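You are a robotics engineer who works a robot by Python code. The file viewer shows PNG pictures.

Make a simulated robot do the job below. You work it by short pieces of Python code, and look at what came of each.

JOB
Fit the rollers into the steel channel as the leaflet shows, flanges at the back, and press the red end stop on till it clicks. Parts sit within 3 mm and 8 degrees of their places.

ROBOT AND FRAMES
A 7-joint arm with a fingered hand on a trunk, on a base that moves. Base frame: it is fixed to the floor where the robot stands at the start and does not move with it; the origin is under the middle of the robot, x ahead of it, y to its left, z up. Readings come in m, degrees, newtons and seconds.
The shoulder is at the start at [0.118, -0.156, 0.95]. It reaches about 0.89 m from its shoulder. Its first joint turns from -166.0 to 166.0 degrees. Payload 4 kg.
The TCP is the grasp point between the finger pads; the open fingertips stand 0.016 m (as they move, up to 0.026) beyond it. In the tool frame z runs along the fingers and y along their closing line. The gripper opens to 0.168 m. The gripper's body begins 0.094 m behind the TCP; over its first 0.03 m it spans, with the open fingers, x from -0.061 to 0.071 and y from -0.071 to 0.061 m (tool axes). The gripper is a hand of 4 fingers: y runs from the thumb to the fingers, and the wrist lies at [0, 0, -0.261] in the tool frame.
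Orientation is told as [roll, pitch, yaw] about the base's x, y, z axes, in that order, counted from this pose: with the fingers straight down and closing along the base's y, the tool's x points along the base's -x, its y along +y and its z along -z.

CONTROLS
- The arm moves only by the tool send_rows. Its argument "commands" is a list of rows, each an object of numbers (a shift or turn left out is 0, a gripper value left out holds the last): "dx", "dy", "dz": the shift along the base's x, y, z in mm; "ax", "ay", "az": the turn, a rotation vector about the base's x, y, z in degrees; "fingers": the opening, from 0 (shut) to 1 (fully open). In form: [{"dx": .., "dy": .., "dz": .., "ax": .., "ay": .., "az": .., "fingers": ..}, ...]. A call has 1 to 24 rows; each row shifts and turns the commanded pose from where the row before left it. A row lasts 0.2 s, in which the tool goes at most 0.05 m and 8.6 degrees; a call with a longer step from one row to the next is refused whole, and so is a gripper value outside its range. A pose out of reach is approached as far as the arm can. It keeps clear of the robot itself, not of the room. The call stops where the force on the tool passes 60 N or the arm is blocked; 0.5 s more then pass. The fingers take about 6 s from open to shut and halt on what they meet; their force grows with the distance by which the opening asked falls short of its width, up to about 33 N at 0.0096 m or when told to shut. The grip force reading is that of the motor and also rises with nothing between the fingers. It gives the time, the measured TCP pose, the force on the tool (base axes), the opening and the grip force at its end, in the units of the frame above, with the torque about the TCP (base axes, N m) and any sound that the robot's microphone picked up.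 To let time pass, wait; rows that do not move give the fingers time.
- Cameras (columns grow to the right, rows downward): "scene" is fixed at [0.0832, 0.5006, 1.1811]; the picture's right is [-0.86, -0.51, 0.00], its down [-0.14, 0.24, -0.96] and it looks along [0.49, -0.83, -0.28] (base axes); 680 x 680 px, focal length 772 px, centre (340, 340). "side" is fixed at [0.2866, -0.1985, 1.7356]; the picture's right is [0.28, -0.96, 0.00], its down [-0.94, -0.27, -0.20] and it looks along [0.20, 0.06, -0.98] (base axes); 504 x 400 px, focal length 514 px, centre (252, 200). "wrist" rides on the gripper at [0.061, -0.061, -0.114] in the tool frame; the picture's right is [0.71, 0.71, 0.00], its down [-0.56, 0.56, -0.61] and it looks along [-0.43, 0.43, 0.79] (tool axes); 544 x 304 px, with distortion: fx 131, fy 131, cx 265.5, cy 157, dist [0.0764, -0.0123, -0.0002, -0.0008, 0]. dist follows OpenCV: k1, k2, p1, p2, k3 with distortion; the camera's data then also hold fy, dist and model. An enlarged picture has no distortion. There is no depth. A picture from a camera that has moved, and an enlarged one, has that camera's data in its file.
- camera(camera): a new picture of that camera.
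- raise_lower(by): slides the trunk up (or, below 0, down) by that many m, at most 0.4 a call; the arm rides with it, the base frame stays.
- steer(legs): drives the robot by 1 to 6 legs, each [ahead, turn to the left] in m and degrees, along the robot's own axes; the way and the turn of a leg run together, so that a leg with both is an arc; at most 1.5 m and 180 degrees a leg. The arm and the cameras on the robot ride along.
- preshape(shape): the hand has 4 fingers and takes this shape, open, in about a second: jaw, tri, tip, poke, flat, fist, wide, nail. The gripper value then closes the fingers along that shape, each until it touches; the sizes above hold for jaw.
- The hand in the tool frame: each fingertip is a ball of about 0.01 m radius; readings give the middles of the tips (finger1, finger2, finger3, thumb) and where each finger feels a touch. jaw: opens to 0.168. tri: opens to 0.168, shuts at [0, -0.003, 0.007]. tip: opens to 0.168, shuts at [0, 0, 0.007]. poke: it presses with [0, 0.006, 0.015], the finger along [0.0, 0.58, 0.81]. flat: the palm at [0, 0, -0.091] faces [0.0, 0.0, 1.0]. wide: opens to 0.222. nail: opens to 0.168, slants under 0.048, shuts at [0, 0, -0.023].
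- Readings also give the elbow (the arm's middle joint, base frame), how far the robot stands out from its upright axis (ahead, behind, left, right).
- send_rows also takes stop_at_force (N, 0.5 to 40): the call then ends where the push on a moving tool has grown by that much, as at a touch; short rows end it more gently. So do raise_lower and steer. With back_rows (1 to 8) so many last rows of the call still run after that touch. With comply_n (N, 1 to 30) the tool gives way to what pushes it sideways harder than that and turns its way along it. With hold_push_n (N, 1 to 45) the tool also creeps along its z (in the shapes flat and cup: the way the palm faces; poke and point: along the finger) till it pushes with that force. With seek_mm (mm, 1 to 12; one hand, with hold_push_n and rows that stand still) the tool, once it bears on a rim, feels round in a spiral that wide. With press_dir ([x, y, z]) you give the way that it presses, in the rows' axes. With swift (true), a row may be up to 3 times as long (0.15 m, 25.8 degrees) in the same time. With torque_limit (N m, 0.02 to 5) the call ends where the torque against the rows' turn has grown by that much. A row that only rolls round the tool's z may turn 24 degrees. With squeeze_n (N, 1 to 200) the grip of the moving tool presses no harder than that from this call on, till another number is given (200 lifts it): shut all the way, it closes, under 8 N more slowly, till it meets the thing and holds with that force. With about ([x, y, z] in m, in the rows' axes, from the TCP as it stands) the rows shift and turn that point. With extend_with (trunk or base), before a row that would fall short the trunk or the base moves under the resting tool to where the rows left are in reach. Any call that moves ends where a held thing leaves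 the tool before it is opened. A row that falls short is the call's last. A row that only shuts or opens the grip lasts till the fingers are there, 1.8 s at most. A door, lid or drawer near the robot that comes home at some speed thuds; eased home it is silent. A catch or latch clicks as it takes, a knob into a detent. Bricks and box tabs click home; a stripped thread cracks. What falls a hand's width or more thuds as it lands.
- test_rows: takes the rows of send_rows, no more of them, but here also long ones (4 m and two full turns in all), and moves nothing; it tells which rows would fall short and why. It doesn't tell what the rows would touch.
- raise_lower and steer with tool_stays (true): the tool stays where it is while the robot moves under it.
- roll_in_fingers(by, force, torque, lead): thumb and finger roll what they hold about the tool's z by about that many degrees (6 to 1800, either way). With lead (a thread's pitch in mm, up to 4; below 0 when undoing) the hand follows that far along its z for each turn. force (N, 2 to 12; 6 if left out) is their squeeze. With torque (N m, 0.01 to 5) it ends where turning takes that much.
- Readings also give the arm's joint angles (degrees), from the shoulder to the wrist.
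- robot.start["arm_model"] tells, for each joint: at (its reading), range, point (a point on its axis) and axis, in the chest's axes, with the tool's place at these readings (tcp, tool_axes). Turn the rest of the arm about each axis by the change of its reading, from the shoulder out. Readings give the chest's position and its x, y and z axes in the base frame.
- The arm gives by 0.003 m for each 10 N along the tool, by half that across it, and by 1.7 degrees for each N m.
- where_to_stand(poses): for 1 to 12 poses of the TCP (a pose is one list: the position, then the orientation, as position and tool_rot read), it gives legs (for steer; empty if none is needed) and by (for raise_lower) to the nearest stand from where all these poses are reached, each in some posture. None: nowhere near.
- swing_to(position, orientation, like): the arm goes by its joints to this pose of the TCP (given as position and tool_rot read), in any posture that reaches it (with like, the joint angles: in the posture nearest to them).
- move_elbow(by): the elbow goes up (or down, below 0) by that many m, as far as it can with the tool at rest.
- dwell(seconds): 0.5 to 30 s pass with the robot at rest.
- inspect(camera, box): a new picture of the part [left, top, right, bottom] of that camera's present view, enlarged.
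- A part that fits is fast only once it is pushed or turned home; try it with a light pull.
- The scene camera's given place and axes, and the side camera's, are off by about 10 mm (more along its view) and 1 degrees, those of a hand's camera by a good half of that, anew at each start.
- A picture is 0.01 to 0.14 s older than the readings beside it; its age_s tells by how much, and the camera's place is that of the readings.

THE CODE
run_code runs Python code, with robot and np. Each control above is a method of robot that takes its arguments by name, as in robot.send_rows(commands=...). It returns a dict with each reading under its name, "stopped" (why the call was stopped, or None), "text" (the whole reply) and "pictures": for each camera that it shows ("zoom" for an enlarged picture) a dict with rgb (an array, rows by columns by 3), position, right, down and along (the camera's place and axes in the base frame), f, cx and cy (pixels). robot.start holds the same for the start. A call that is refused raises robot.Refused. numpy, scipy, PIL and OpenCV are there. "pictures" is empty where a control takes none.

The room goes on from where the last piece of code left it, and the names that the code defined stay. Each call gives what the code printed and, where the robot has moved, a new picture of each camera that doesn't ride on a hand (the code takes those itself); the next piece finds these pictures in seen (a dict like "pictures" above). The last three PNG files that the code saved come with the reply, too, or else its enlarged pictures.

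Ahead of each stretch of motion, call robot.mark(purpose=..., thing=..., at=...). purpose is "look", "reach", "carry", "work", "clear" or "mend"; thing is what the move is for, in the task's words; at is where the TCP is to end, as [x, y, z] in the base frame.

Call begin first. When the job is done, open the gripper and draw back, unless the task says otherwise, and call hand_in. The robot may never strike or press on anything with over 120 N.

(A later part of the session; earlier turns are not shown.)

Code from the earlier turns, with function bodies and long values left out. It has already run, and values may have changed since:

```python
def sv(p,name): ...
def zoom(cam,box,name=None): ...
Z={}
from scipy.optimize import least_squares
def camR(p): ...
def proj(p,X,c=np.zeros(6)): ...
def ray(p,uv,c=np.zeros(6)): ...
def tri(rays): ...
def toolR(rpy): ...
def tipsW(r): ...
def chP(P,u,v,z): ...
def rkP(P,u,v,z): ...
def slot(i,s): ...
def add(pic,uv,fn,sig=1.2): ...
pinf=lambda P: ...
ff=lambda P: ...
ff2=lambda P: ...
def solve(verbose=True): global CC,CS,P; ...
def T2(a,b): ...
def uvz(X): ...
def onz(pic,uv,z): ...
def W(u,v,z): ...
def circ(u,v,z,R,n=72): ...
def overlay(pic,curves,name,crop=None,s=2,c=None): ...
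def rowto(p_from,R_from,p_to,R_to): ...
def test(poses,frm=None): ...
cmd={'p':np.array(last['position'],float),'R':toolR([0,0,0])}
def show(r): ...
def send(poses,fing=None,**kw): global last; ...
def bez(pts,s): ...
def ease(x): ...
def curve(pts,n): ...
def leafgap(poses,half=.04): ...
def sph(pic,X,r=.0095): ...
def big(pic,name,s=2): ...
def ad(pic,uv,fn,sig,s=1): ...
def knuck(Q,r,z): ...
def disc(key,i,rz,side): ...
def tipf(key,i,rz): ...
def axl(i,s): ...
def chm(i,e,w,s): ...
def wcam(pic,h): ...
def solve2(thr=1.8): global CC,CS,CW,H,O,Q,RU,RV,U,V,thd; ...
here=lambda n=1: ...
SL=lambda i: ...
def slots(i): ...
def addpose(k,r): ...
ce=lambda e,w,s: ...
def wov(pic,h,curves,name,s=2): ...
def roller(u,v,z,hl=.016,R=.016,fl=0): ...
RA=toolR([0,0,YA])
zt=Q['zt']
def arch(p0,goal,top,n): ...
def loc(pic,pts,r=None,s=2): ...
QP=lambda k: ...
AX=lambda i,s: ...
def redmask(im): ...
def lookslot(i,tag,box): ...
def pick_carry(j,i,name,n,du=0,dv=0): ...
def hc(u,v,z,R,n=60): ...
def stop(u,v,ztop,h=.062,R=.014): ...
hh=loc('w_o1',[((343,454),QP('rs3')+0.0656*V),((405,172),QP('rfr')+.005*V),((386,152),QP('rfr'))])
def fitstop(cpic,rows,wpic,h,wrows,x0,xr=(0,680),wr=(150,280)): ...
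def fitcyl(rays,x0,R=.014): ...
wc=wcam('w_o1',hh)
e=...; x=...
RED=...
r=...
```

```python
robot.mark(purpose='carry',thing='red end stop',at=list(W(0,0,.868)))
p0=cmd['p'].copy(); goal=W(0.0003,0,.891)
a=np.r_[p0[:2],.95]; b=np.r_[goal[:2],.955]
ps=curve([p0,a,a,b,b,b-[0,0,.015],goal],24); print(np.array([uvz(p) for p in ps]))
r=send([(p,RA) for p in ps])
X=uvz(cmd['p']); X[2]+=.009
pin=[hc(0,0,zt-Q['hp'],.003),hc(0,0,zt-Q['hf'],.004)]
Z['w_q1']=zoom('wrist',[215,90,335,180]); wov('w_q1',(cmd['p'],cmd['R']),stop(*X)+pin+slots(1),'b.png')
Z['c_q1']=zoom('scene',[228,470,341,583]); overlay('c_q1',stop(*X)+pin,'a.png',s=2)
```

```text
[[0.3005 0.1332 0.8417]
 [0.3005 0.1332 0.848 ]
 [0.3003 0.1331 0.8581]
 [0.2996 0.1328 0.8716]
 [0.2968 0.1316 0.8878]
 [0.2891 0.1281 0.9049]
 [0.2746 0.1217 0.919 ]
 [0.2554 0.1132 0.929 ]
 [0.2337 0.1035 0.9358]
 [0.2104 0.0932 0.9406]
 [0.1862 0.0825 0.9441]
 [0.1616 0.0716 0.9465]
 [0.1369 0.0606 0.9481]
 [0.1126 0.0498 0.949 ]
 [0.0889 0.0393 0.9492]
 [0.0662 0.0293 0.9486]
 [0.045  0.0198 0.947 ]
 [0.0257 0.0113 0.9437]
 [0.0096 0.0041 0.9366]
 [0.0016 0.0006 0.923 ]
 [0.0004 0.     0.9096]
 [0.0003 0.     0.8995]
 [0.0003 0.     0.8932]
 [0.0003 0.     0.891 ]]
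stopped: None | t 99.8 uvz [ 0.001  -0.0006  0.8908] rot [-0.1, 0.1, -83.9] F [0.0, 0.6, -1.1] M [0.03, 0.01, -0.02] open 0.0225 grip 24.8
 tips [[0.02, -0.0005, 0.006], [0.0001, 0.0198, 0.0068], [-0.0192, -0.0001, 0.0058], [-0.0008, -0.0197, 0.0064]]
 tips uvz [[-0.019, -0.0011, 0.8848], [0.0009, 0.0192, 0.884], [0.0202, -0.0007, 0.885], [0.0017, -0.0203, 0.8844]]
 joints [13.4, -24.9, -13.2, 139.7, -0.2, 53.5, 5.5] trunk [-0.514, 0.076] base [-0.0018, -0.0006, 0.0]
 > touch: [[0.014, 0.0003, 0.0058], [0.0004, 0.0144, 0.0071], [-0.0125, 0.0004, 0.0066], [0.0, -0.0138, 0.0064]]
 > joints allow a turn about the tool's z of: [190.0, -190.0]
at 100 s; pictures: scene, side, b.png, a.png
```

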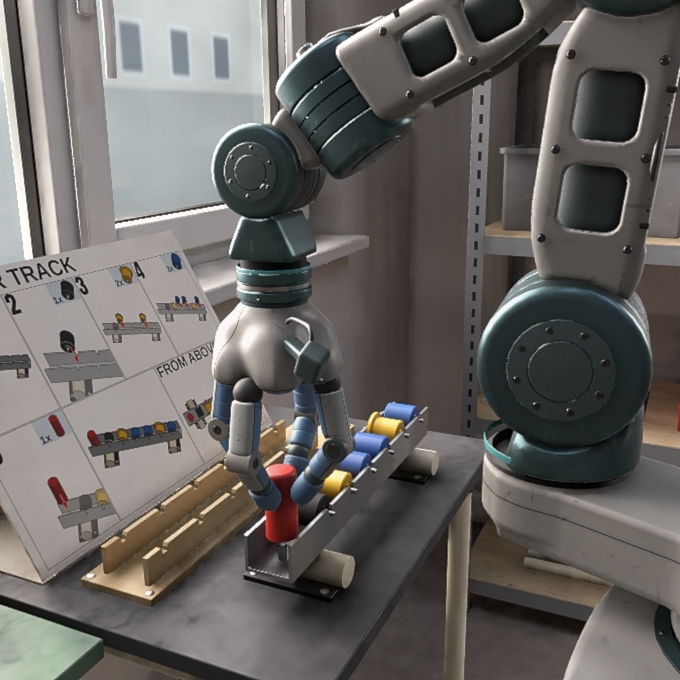

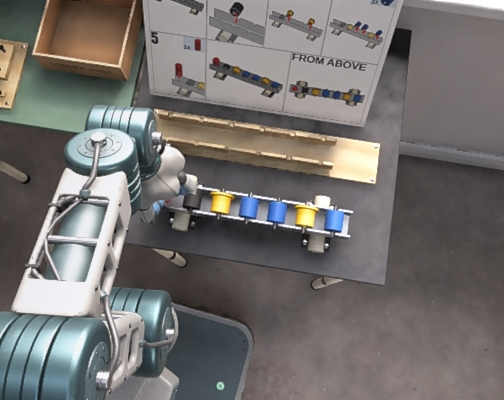

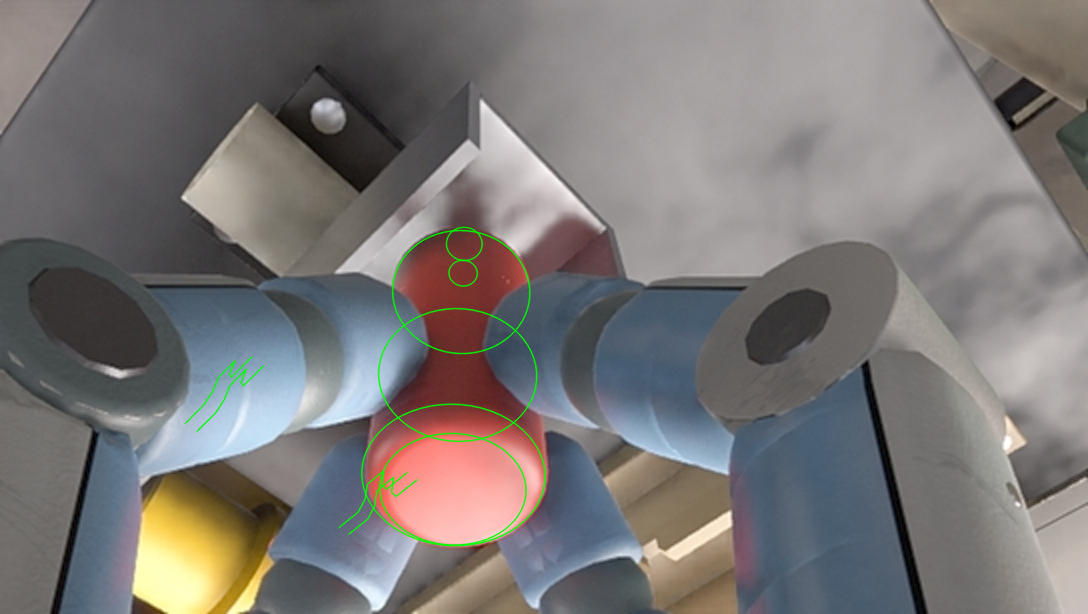

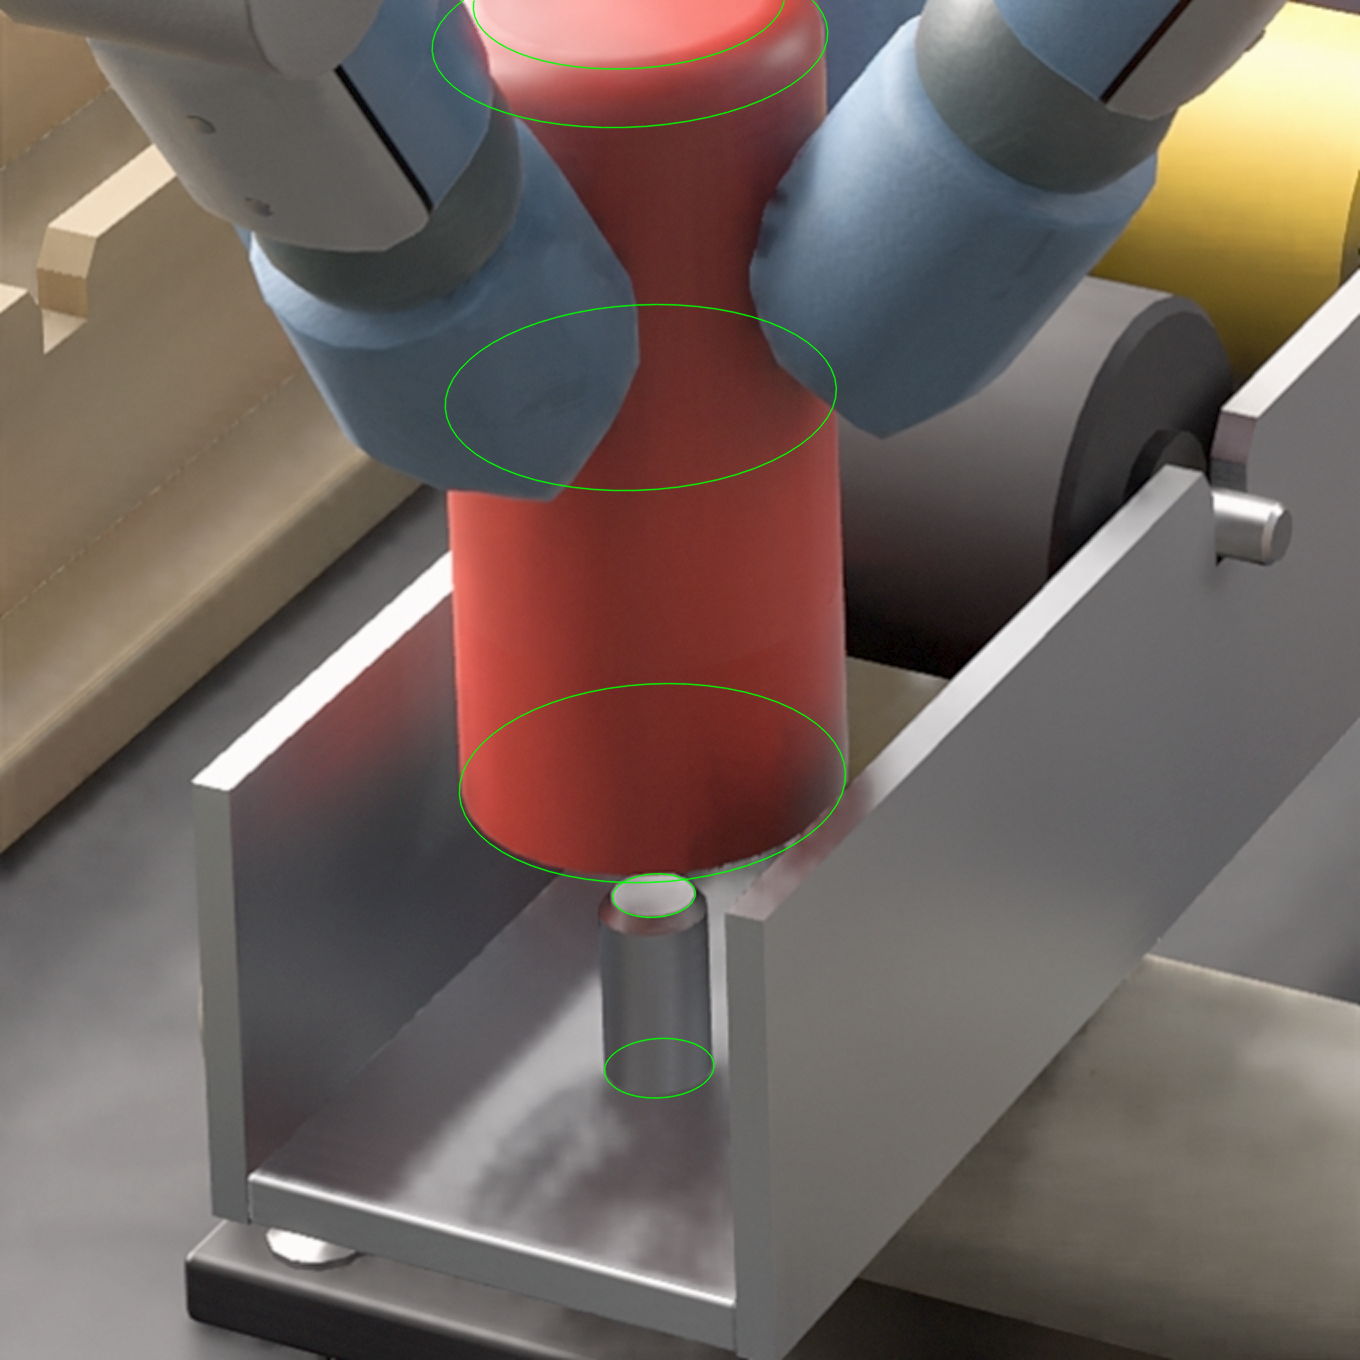

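```python
hh=loc('w_q1',[((328,116),QP('scr1')),((470,139),ce(0,'wo',-1)(Q,H)),((480,149),ce(0,'wi',-1)(Q,H)),((481,98),W(-Q['L0'],-Q['wi'],zt-Q['hf'])),((606,227),ff(Q))])
wc=wcam('w_q1',hh)
x,e=fitcyl([ray(Z['c_q1'],np.array(uv)/2,CC) for uv in[(456,690),(847,690),(458,750),(849,750)]]+[ray(wc,np.array(uv)/2,CW) for uv in[(394,284),(529,284)]],(0.001,0.001))
big('w_q1','a.png',2)
```

```text
seen [0.0009 0.0001 0.8912] read [ 0.001  -0.0006  0.8908] cmd [0.0003 0.     0.891 ] drot [ 0.0492 -0.0442  0.0241] res [ 0.5  0.2 -0.9 -0.4  0.2  0.7 -0.2 -0.8  0.7  0.5]
[0.0006 0.    ] [ 0.08  0.16  0.09  0.2  -0.26 -0.08]
at 100 s; pictures: a.png
```

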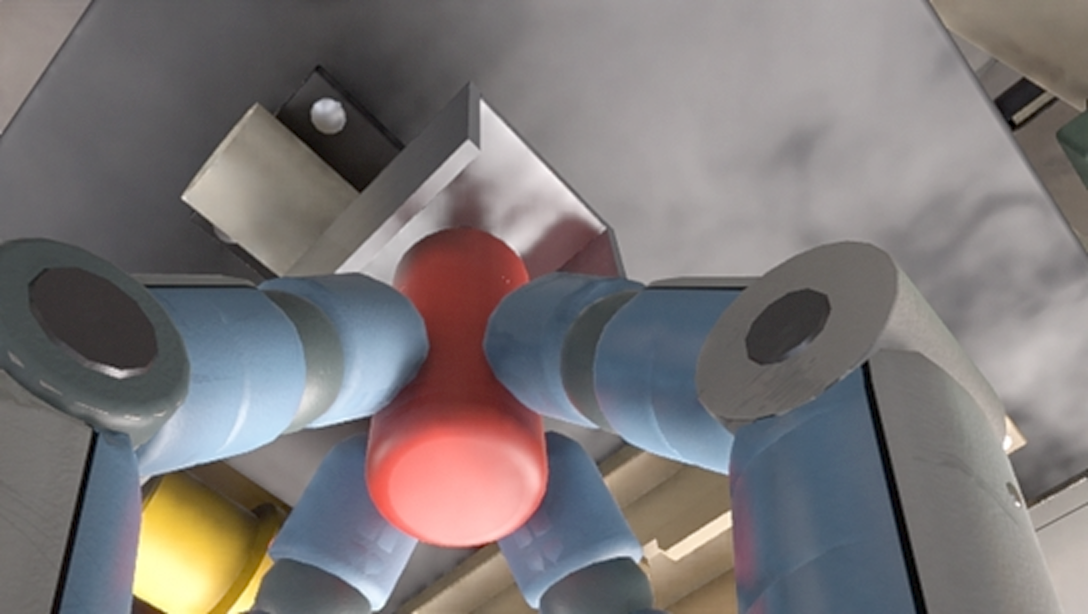

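```python
robot.mark(purpose='work',thing='red end stop',at=list(W(0,0,.8674)))
r=send([(W(-.0003,0,z),RA) for z in(.887,.884,.8815,.879,.8765,.874,.8715,.869,.867,.865)],stop_at_force=7)
X=np.array([0,0,zt-Q['hf']+.062])
Z['c_q2']=zoom('scene',[228,470,341,583]); overlay('c_q2',stop(*X)+pin,'a.png',s=1)
```

```text
stopped: None | t 102.2 uvz [-0.0004 -0.0001  0.8668] rot [0.1, -0.1, -83.7] F [0.8, -3.7, 4.4] M [-0.05, -0.02, 0.0] open 0.0227 grip 24.8
 tips [[0.02, -0.0005, 0.006], [0.0001, 0.0198, 0.0068], [-0.0201, 0.0004, 0.0063], [-0.0008, -0.0197, 0.0064]]
 tips uvz [[-0.0204, -0.0006, 0.8608], [-0.0005, 0.0198, 0.86], [0.0197, 0.0004, 0.8605], [0.0005, -0.0197, 0.8604]]
 joints [13.0, -24.8, -9.9, 142.3, 0.1, 47.6, 5.5] trunk [-0.514, 0.076] base [-0.0018, -0.0006, 0.0]
 > touch: [[0.0138, -0.0004, 0.0064], [0.0006, 0.0132, 0.0069], [-0.0139, -0.0007, 0.0056], [-0.0008, -0.014, 0.0056]]
 > joints allow a turn about the tool's z of: [190.0, -190.0]
 > heard: snap
at 102 s; pictures: scene, side, a.png
```

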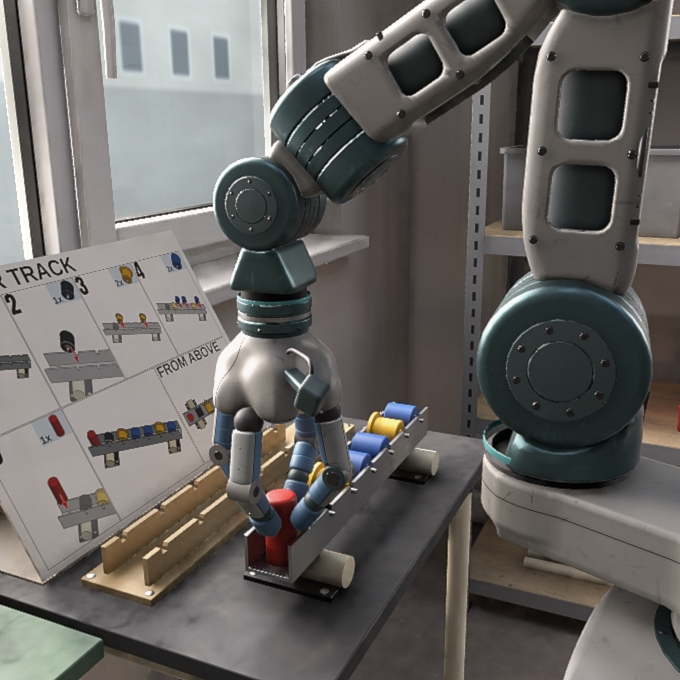

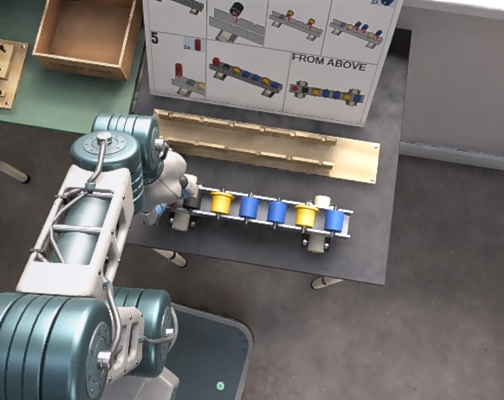

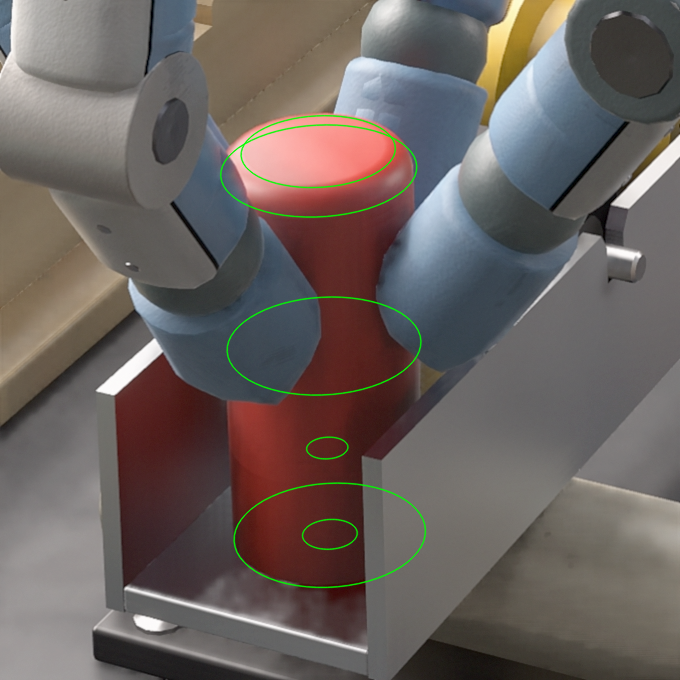

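```python
p0=cmd['p'].copy()
r=send([(p0+[0,0,d],RA) for d in(.0018,.0035,.0035,.0035)])
Z['c_q3']=zoom('scene',[228,470,341,583]); overlay('c_q3',stop(*X),'a.png',s=1)
```

```text
stopped: None | t 103.5 uvz [-0.0003 -0.0001  0.867 ] rot [0.0, -0.1, -83.7] F [1.5, -3.1, -5.2] M [-0.06, -0.07, 0.03] open 0.0228 grip 25.2
 tips [[0.02, -0.0005, 0.006], [0.0001, 0.0198, 0.0068], [-0.0201, 0.0004, 0.0063], [-0.0008, -0.0197, 0.0064]]
 tips uvz [[-0.0203, -0.0006, 0.861], [-0.0004, 0.0197, 0.8602], [0.0198, 0.0004, 0.8607], [0.0006, -0.0198, 0.8606]]
 joints [13.0, -24.8, -10.1, 142.3, 0.0, 47.8, 5.5] trunk [-0.514, 0.076] base [-0.0018, -0.0006, 0.0]
 > mean force: [1.66, -3.07, -5.59]
 > touch: [[0.0143, -0.0002, 0.0058], [-0.0003, 0.0141, 0.0074], [-0.0137, 0.0001, 0.0056], [-0.0003, -0.0142, 0.006]]
 > joints allow a turn about the tool's z of: [190.0, -190.0]
at 104 s; pictures: scene, side, a.png
```

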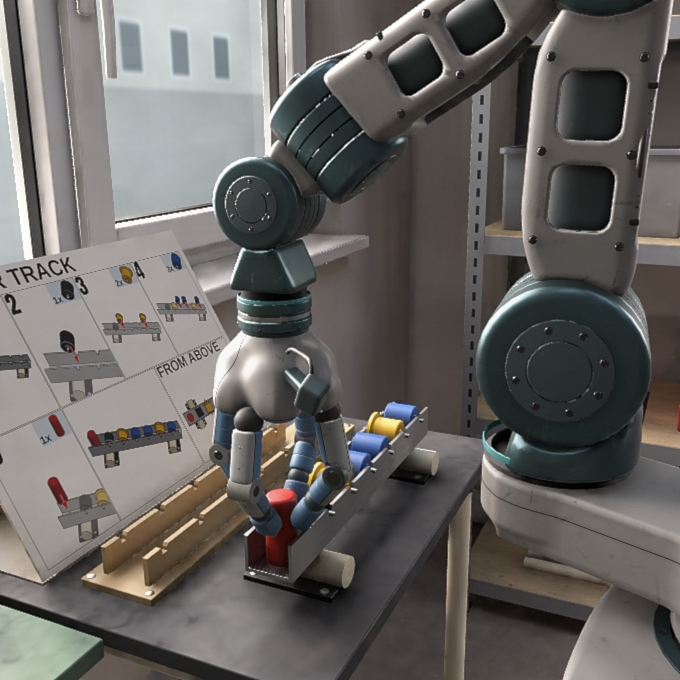

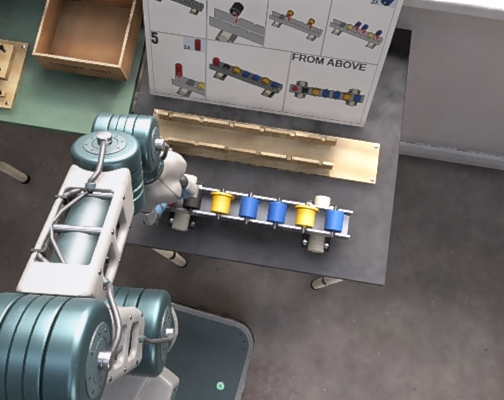

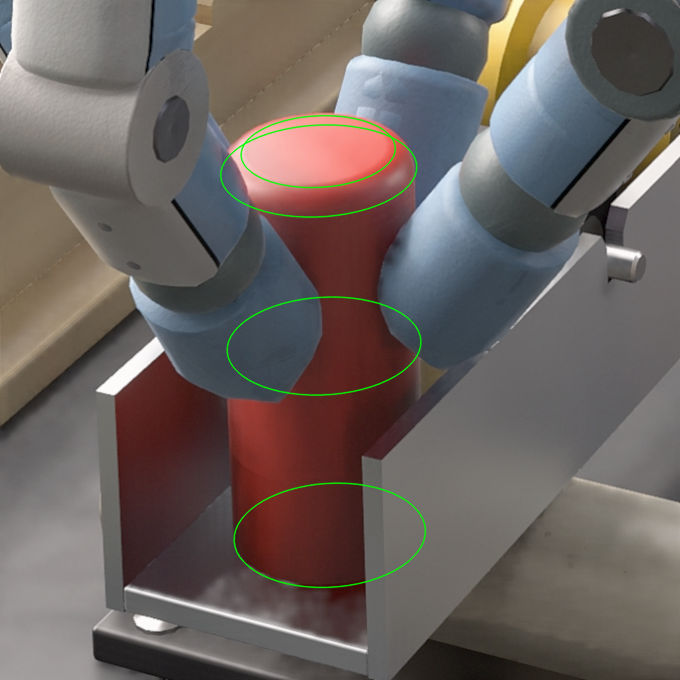

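```python
robot.mark(purpose='clear',thing='red end stop',at=list(W(0,0,1.02)))
r=send(here(1),0.24)
if r['grasp_force']<1.5:
    p0=cmd['p'].copy()
    ps=curve([p0,W(0,0,1.02)],10)
    r=send([(p,RA) for p in ps],[.24,.3]+[.5]*8)
zs=zt-Q['dep']+.0025
model=stop(*X)
for i in range(1,7): model+=[circ(SL(i),s*.0275,zs,.0025) for s in(-1,1)]
Z['c_z']=zoom('scene',[235,385,445,595]); overlay('c_z',model,'a.png',s=2)
Z['s_z']=zoom('side',[200,150,365,270]); overlay('s_z',model,'b.png',s=2)
Z['w_z']=zoom('wrist',[170,85,330,215]); wov('w_z',(cmd['p'],cmd['R']),model,'c.png')
```

```text
stopped: None | t 104.9 uvz [-0.0005 -0.0001  0.8669] rot [0.0, 0.0, -83.6] F [-1.2, -0.2, 0.0] M [0.02, 0.01, 0.03] open 0.0405 grip 0.2
 tips [[0.0296, 0.0009, 0.0067], [-0.0001, 0.03, 0.0072], [-0.0289, 0.0004, 0.0067], [-0.0004, -0.0296, 0.0069]]
 tips uvz [[-0.0301, 0.0007, 0.8602], [-0.0005, 0.0299, 0.8597], [0.0284, 0.0004, 0.8602], [0.0, -0.0297, 0.86]]
 joints [13.1, -24.7, -9.9, 142.2, -0.2, 47.7, 5.4] trunk [-0.514, 0.076] base [-0.0018, -0.0006, 0.0]
 > mean force: [-0.17, -1.02, 0.02]
 > joints allow a turn about the tool's z of: [190.0, -190.0]
stopped: None | t 107.2 uvz [-0.0015 -0.0011  1.0205] rot [0.0, 0.0, -83.7] F [-1.0, 0.1, -0.3] M [-0.03, 0.03, 0.0] open 0.0833 grip 0.1
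 tips [[0.0505, -0.0003, 0.0076], [0.0, 0.0519, 0.0071], [-0.0509, 0.001, 0.007], [0.0002, -0.0506, 0.0071]]
 tips uvz [[-0.052, -0.0015, 1.0129], [-0.0016, 0.0508, 1.0134], [0.0494, -0.0, 1.0135], [-0.0016, -0.0517, 1.0134]]
 joints [12.6, -23.7, -21.6, 119.8, -0.7, 81.8, 5.7] trunk [-0.514, 0.076] base [-0.0018, -0.0006, 0.0]
 > joints allow a turn about the tool's z of: [190.0, -190.0]
at 107 s; pictures: scene, side, a.png, b.png, c.png
```

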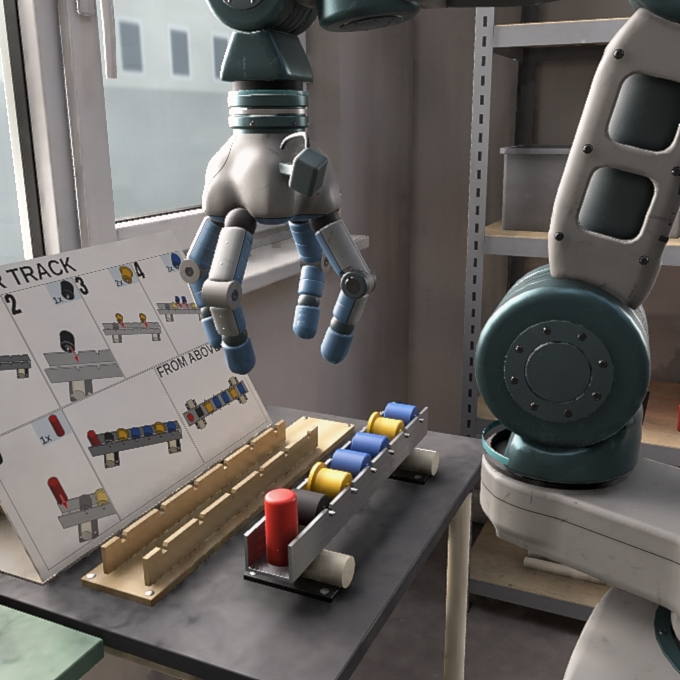

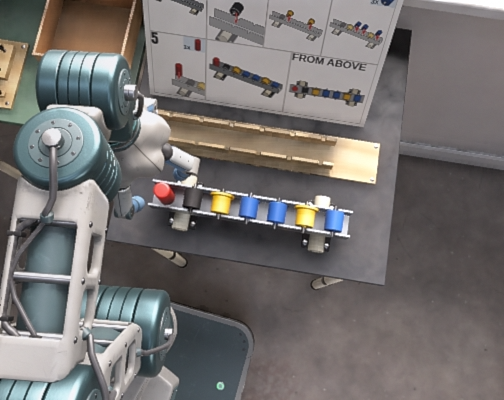

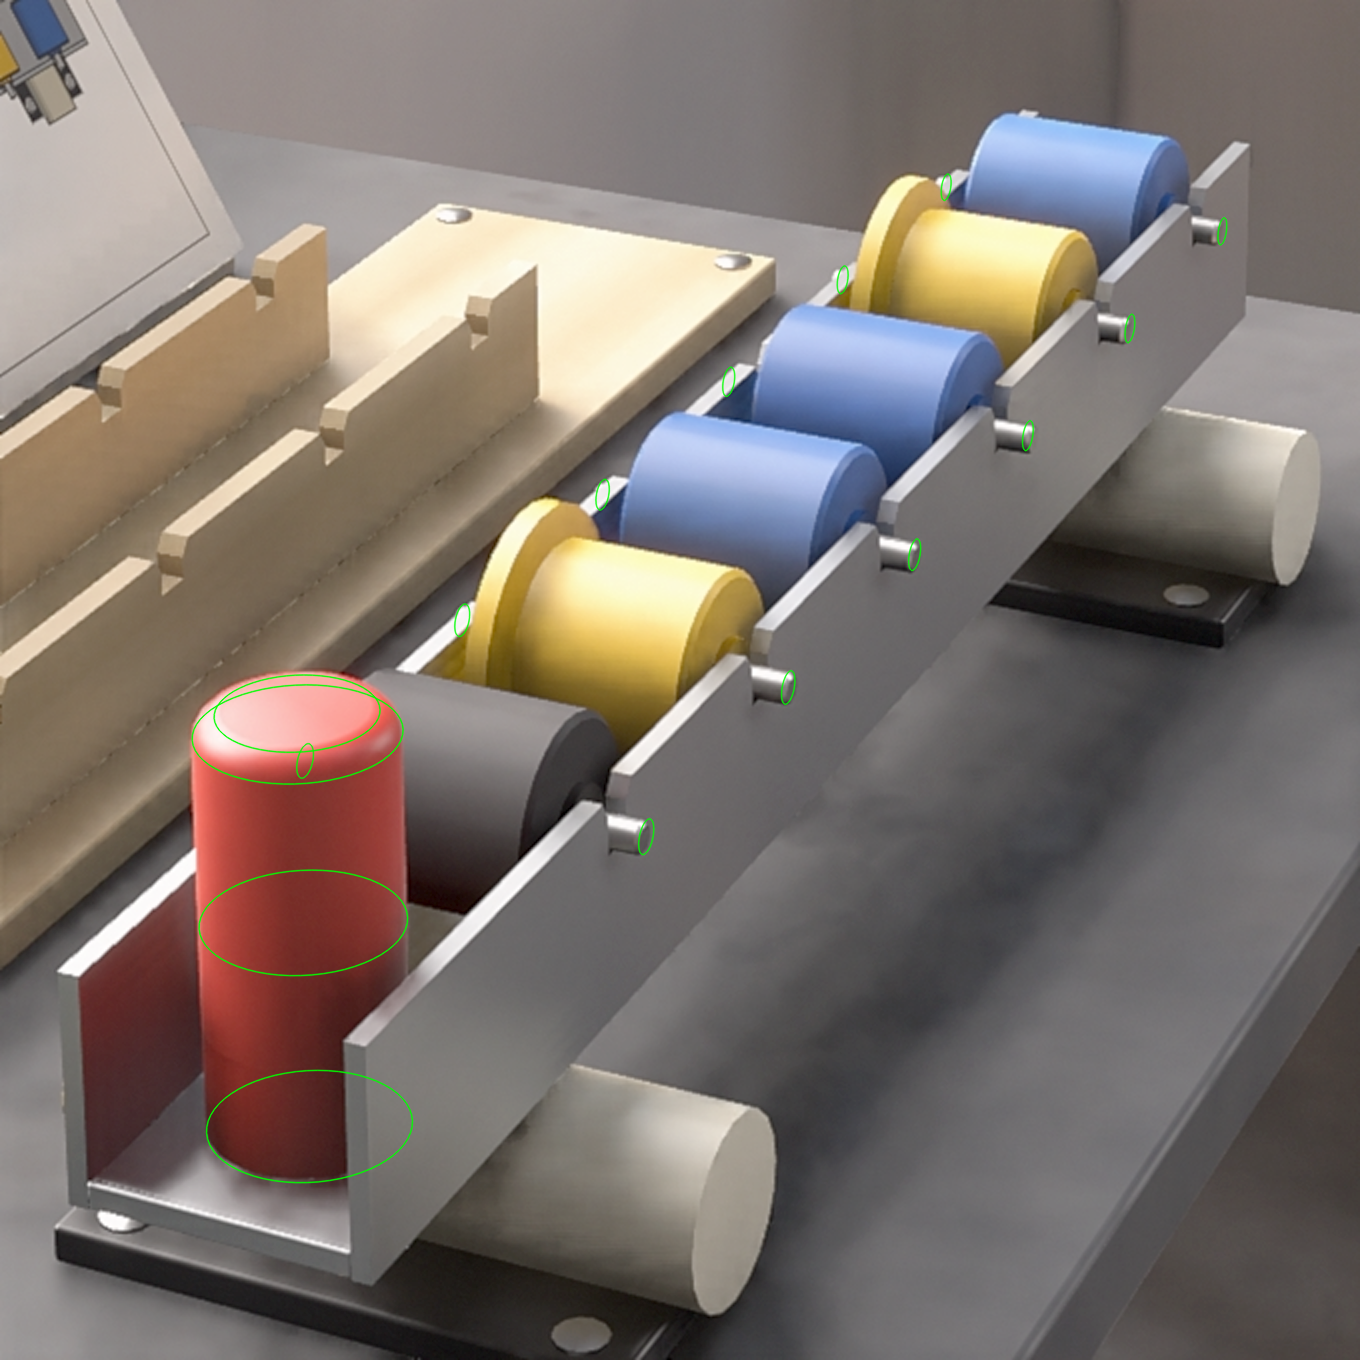

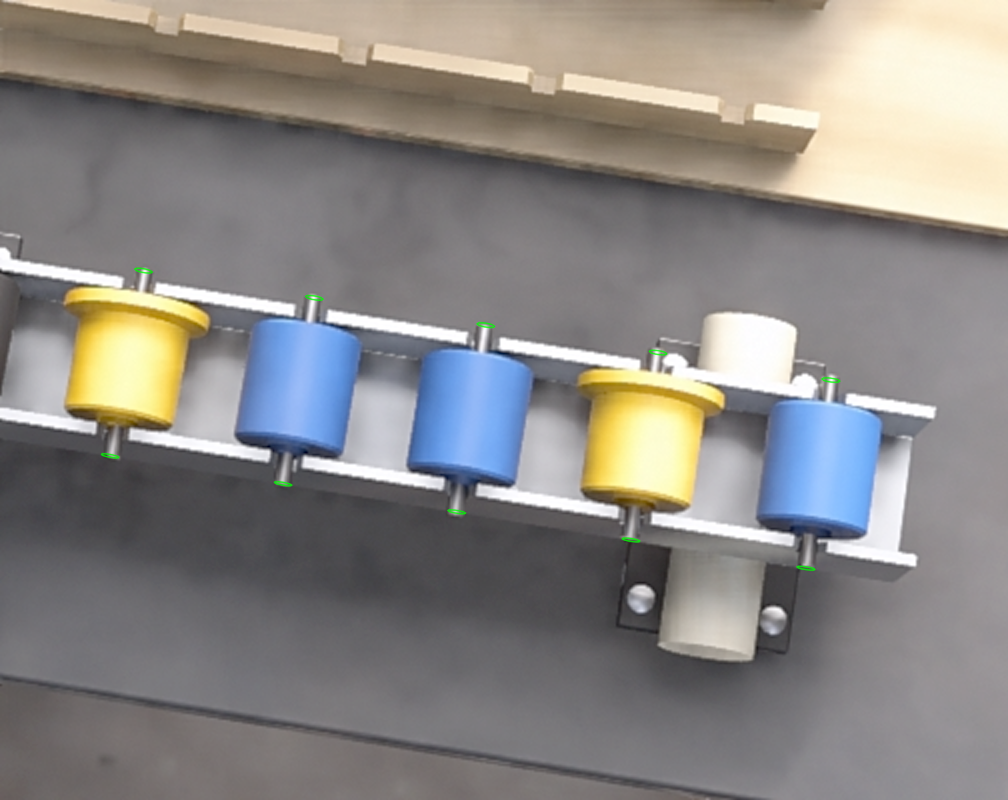

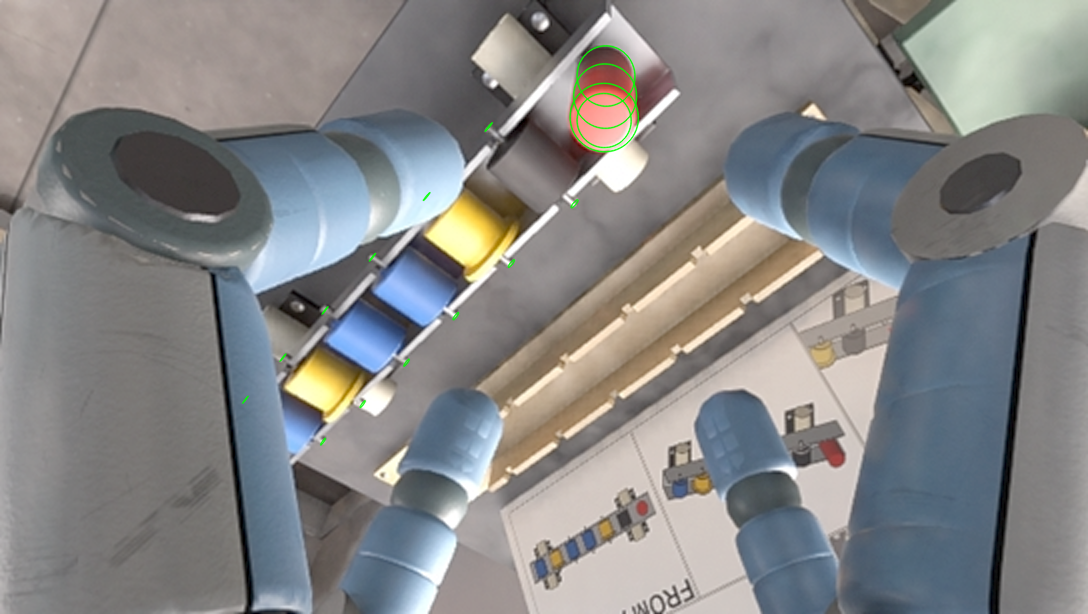

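Request:
hand_in()

```text
Handed in.
```

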